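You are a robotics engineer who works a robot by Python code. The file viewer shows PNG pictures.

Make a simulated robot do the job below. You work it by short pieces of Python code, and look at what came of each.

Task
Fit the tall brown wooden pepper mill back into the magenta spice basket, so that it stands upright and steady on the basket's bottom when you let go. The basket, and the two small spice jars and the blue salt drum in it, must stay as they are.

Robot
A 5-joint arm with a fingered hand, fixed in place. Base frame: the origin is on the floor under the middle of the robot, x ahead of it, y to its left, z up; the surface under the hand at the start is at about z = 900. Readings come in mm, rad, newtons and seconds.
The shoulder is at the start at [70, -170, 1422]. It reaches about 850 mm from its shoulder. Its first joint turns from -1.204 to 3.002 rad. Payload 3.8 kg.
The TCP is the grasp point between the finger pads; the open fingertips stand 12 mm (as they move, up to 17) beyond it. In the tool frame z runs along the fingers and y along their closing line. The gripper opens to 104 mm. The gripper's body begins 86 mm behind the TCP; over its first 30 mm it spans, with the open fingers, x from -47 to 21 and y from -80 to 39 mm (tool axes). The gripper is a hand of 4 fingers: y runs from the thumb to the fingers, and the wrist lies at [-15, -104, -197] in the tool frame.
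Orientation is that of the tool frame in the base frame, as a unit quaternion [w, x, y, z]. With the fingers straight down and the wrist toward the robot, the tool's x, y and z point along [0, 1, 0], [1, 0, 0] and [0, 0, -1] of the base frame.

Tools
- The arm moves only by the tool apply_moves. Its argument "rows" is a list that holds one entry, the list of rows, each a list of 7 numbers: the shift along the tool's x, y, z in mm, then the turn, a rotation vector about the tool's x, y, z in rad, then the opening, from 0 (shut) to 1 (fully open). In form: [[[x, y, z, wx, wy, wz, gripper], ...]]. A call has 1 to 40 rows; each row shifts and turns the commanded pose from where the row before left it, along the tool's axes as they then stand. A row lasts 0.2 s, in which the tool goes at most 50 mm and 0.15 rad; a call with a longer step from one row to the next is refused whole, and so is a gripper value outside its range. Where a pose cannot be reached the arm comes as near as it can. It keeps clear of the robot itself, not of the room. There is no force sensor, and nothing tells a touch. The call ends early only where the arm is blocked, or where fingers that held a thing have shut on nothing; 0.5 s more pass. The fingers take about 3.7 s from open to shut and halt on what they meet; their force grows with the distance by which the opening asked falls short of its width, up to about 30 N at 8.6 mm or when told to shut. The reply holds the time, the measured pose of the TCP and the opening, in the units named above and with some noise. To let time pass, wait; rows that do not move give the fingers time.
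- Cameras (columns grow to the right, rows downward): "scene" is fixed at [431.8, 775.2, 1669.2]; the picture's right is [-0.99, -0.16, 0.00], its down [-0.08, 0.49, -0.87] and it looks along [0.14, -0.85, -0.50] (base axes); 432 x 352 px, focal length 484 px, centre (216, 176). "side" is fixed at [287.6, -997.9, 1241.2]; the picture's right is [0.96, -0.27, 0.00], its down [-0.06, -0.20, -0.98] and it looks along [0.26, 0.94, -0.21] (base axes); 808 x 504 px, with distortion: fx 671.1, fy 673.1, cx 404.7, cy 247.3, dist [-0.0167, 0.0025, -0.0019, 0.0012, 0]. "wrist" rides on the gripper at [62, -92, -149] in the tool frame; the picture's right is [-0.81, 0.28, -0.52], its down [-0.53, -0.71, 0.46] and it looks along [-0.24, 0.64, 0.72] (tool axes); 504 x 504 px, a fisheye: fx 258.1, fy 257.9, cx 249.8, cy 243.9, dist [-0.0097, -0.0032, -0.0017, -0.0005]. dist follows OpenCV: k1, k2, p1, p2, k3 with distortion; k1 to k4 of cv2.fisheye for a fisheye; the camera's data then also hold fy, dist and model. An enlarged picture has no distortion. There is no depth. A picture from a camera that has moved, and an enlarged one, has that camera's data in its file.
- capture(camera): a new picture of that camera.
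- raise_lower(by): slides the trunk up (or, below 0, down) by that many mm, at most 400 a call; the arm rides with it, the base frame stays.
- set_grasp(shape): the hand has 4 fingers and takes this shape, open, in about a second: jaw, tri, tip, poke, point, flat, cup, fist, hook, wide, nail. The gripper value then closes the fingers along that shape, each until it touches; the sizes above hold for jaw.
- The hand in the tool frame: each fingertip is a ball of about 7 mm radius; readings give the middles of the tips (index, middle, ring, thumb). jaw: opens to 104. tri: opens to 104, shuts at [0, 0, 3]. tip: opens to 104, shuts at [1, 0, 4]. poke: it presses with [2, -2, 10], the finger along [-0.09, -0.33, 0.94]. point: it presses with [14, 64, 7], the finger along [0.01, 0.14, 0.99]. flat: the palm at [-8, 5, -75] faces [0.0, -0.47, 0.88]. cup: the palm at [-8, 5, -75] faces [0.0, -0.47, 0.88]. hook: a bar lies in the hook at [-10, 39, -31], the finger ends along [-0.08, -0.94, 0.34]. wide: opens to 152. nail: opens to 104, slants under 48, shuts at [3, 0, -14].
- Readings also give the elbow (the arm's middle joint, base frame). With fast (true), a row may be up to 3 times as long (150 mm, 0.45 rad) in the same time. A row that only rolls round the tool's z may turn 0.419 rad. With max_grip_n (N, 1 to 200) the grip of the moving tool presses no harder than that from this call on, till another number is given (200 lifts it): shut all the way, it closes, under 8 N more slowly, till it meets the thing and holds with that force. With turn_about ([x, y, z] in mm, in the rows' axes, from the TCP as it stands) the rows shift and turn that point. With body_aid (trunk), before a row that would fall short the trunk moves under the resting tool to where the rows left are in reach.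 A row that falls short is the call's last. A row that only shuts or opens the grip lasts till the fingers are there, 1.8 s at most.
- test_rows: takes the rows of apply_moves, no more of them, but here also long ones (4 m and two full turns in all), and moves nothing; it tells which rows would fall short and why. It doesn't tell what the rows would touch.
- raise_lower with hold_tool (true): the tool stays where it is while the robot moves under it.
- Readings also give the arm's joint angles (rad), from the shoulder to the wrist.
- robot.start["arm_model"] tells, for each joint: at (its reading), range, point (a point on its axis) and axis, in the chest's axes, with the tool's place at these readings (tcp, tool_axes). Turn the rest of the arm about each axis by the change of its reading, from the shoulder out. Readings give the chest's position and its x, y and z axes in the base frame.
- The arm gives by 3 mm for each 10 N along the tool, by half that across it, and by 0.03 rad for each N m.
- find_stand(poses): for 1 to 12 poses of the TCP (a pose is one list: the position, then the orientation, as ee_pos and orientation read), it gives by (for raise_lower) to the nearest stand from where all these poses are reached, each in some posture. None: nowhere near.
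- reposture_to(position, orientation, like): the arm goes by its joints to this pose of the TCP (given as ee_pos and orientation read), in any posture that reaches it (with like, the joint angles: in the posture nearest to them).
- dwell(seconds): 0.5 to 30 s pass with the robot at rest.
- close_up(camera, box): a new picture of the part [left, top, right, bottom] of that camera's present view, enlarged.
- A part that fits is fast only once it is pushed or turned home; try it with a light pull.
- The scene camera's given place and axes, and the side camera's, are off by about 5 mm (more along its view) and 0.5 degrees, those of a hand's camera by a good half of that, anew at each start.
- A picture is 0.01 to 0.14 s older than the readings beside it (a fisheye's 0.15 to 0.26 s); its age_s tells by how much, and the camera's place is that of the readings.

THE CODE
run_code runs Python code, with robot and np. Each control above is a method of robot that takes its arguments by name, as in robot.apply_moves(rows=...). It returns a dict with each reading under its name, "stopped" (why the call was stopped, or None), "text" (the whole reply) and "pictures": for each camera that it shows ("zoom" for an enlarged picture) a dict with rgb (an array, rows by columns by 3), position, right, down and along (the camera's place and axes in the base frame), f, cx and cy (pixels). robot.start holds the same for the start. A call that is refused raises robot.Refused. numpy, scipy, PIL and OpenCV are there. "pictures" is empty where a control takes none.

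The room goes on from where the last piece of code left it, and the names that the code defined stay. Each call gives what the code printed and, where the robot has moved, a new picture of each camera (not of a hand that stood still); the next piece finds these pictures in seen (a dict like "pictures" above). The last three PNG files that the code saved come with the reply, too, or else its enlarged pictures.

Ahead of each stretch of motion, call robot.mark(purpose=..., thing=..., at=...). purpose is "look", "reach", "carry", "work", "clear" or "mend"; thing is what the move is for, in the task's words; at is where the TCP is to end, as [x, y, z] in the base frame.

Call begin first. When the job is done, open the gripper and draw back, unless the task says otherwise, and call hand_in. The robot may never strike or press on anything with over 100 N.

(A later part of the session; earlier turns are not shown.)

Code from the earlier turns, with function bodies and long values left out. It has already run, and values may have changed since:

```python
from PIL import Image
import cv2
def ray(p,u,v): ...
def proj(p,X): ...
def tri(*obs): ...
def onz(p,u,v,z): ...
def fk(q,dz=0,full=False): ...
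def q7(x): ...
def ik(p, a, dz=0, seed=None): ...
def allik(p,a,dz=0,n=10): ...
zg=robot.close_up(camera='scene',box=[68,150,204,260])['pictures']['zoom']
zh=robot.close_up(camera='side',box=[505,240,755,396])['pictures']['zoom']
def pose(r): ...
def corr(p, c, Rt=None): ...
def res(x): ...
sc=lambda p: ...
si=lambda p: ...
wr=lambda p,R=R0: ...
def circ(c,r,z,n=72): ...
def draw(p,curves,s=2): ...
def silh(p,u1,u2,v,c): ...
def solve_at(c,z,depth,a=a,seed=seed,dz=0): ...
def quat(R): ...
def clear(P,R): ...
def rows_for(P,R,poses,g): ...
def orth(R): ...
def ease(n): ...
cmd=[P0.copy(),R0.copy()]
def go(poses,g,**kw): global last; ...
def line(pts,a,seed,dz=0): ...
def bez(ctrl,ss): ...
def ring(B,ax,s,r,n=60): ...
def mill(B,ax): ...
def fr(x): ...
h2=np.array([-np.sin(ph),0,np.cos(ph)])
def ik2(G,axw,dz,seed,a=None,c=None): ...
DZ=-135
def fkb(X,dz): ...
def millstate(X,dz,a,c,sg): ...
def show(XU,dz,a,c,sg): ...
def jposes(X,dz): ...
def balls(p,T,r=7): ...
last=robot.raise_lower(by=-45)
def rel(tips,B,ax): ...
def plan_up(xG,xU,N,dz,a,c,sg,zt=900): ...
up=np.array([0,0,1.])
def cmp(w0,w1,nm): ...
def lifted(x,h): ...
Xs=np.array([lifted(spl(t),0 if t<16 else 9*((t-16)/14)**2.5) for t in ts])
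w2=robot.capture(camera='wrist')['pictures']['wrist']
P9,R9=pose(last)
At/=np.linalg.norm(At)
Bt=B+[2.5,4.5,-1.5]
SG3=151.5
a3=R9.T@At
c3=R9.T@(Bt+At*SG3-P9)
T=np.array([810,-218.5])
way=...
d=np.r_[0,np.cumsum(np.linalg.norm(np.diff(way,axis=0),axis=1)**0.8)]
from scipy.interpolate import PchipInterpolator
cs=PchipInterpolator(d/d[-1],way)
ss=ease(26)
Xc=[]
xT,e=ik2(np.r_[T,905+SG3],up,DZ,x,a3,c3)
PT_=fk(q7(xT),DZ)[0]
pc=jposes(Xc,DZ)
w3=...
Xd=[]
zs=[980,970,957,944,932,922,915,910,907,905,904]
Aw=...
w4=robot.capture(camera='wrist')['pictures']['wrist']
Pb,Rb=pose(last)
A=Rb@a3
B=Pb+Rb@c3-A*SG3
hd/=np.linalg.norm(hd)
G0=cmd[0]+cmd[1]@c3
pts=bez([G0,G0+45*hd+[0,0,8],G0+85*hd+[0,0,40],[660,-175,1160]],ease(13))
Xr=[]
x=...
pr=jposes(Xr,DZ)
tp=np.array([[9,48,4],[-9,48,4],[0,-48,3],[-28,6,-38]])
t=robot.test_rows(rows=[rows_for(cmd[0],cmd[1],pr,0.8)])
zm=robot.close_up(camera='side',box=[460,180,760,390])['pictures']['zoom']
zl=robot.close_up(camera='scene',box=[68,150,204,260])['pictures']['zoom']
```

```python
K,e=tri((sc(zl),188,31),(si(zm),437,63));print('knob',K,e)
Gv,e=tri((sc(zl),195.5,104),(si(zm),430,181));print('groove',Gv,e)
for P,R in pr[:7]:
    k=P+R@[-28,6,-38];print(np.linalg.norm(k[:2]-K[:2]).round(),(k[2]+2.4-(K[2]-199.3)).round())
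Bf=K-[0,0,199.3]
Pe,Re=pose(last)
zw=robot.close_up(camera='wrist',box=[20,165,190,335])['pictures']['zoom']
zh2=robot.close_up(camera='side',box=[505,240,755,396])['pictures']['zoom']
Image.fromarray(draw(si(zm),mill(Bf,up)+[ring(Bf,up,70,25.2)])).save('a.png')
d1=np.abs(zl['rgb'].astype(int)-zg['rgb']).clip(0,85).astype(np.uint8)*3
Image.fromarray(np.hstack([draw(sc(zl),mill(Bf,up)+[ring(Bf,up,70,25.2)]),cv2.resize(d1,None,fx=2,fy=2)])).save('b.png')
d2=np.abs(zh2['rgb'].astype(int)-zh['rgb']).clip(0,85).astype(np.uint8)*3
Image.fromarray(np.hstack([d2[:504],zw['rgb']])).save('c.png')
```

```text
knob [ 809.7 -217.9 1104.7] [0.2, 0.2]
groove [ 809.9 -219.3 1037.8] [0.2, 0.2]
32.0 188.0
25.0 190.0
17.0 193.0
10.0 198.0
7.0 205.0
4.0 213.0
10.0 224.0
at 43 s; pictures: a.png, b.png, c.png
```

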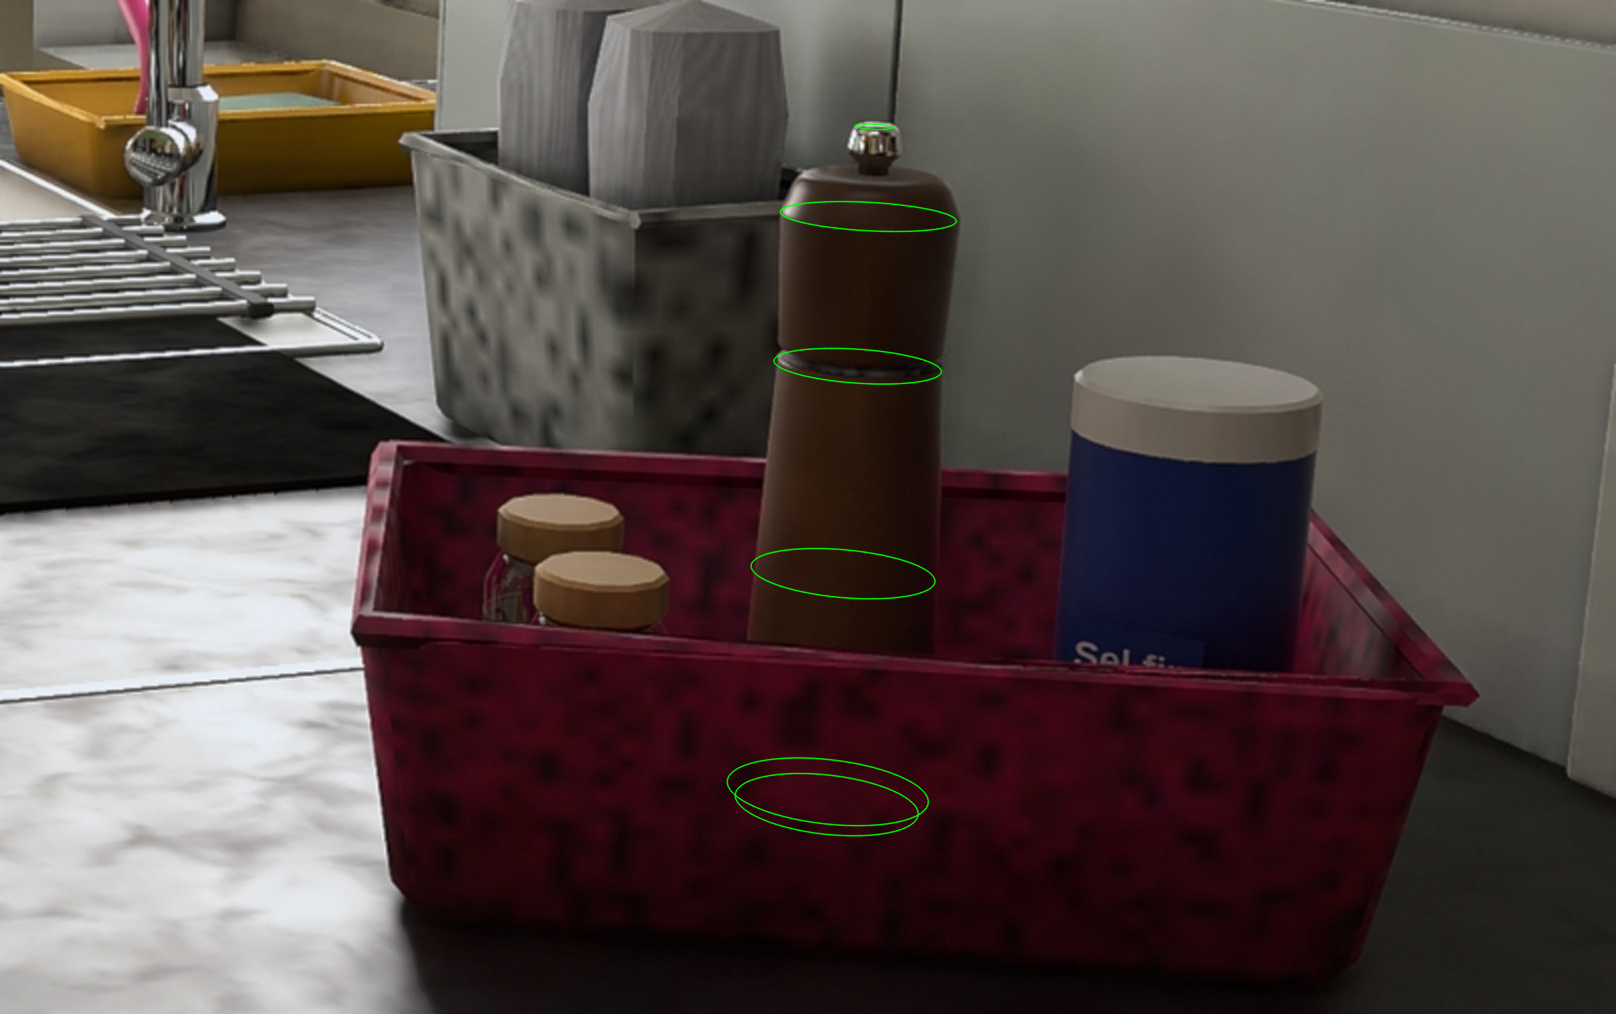

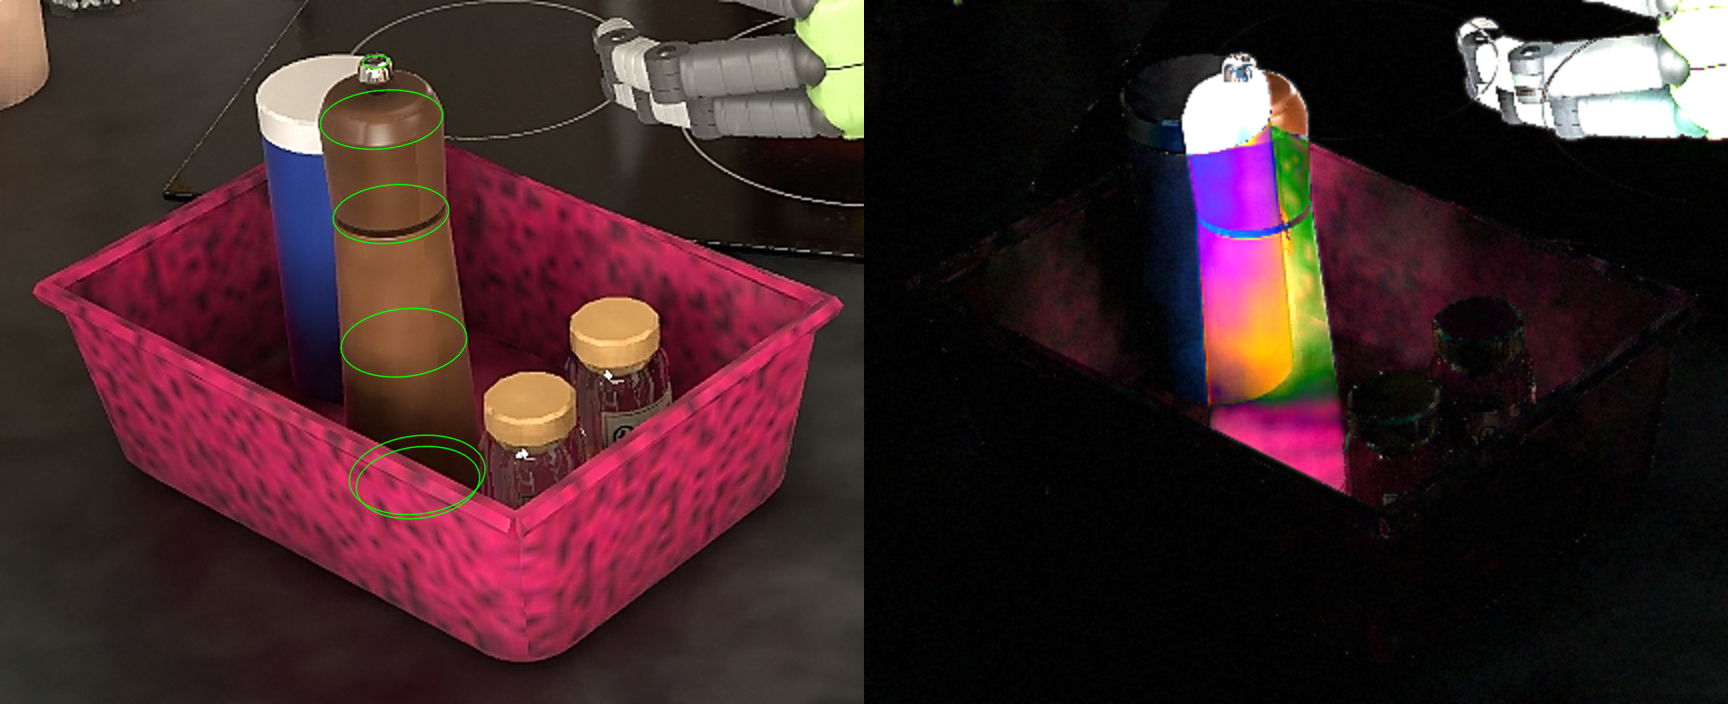

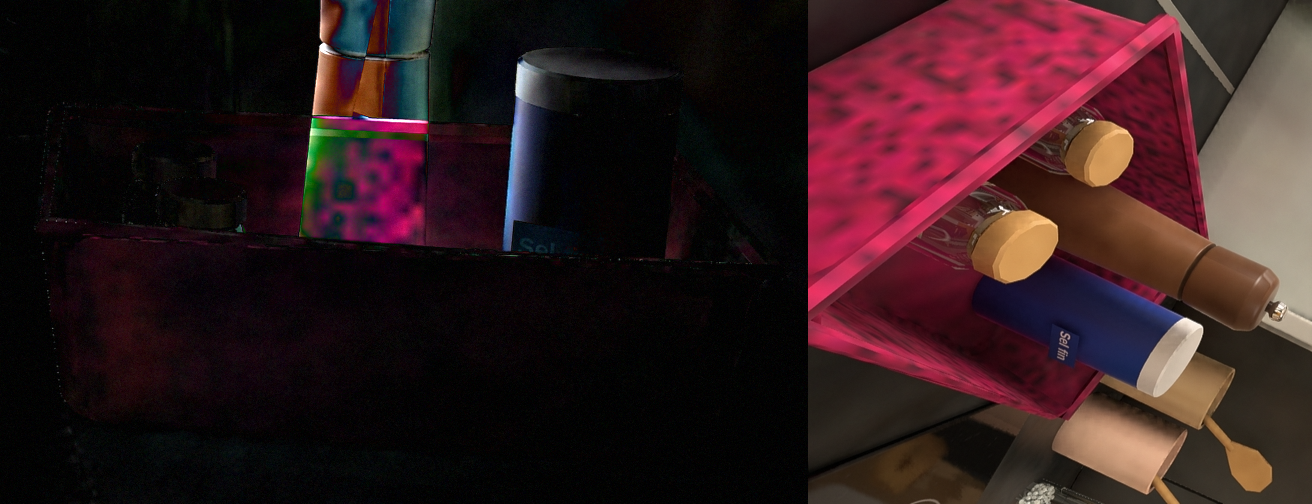

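Request:
hand_in()

```text
Handed in.
```

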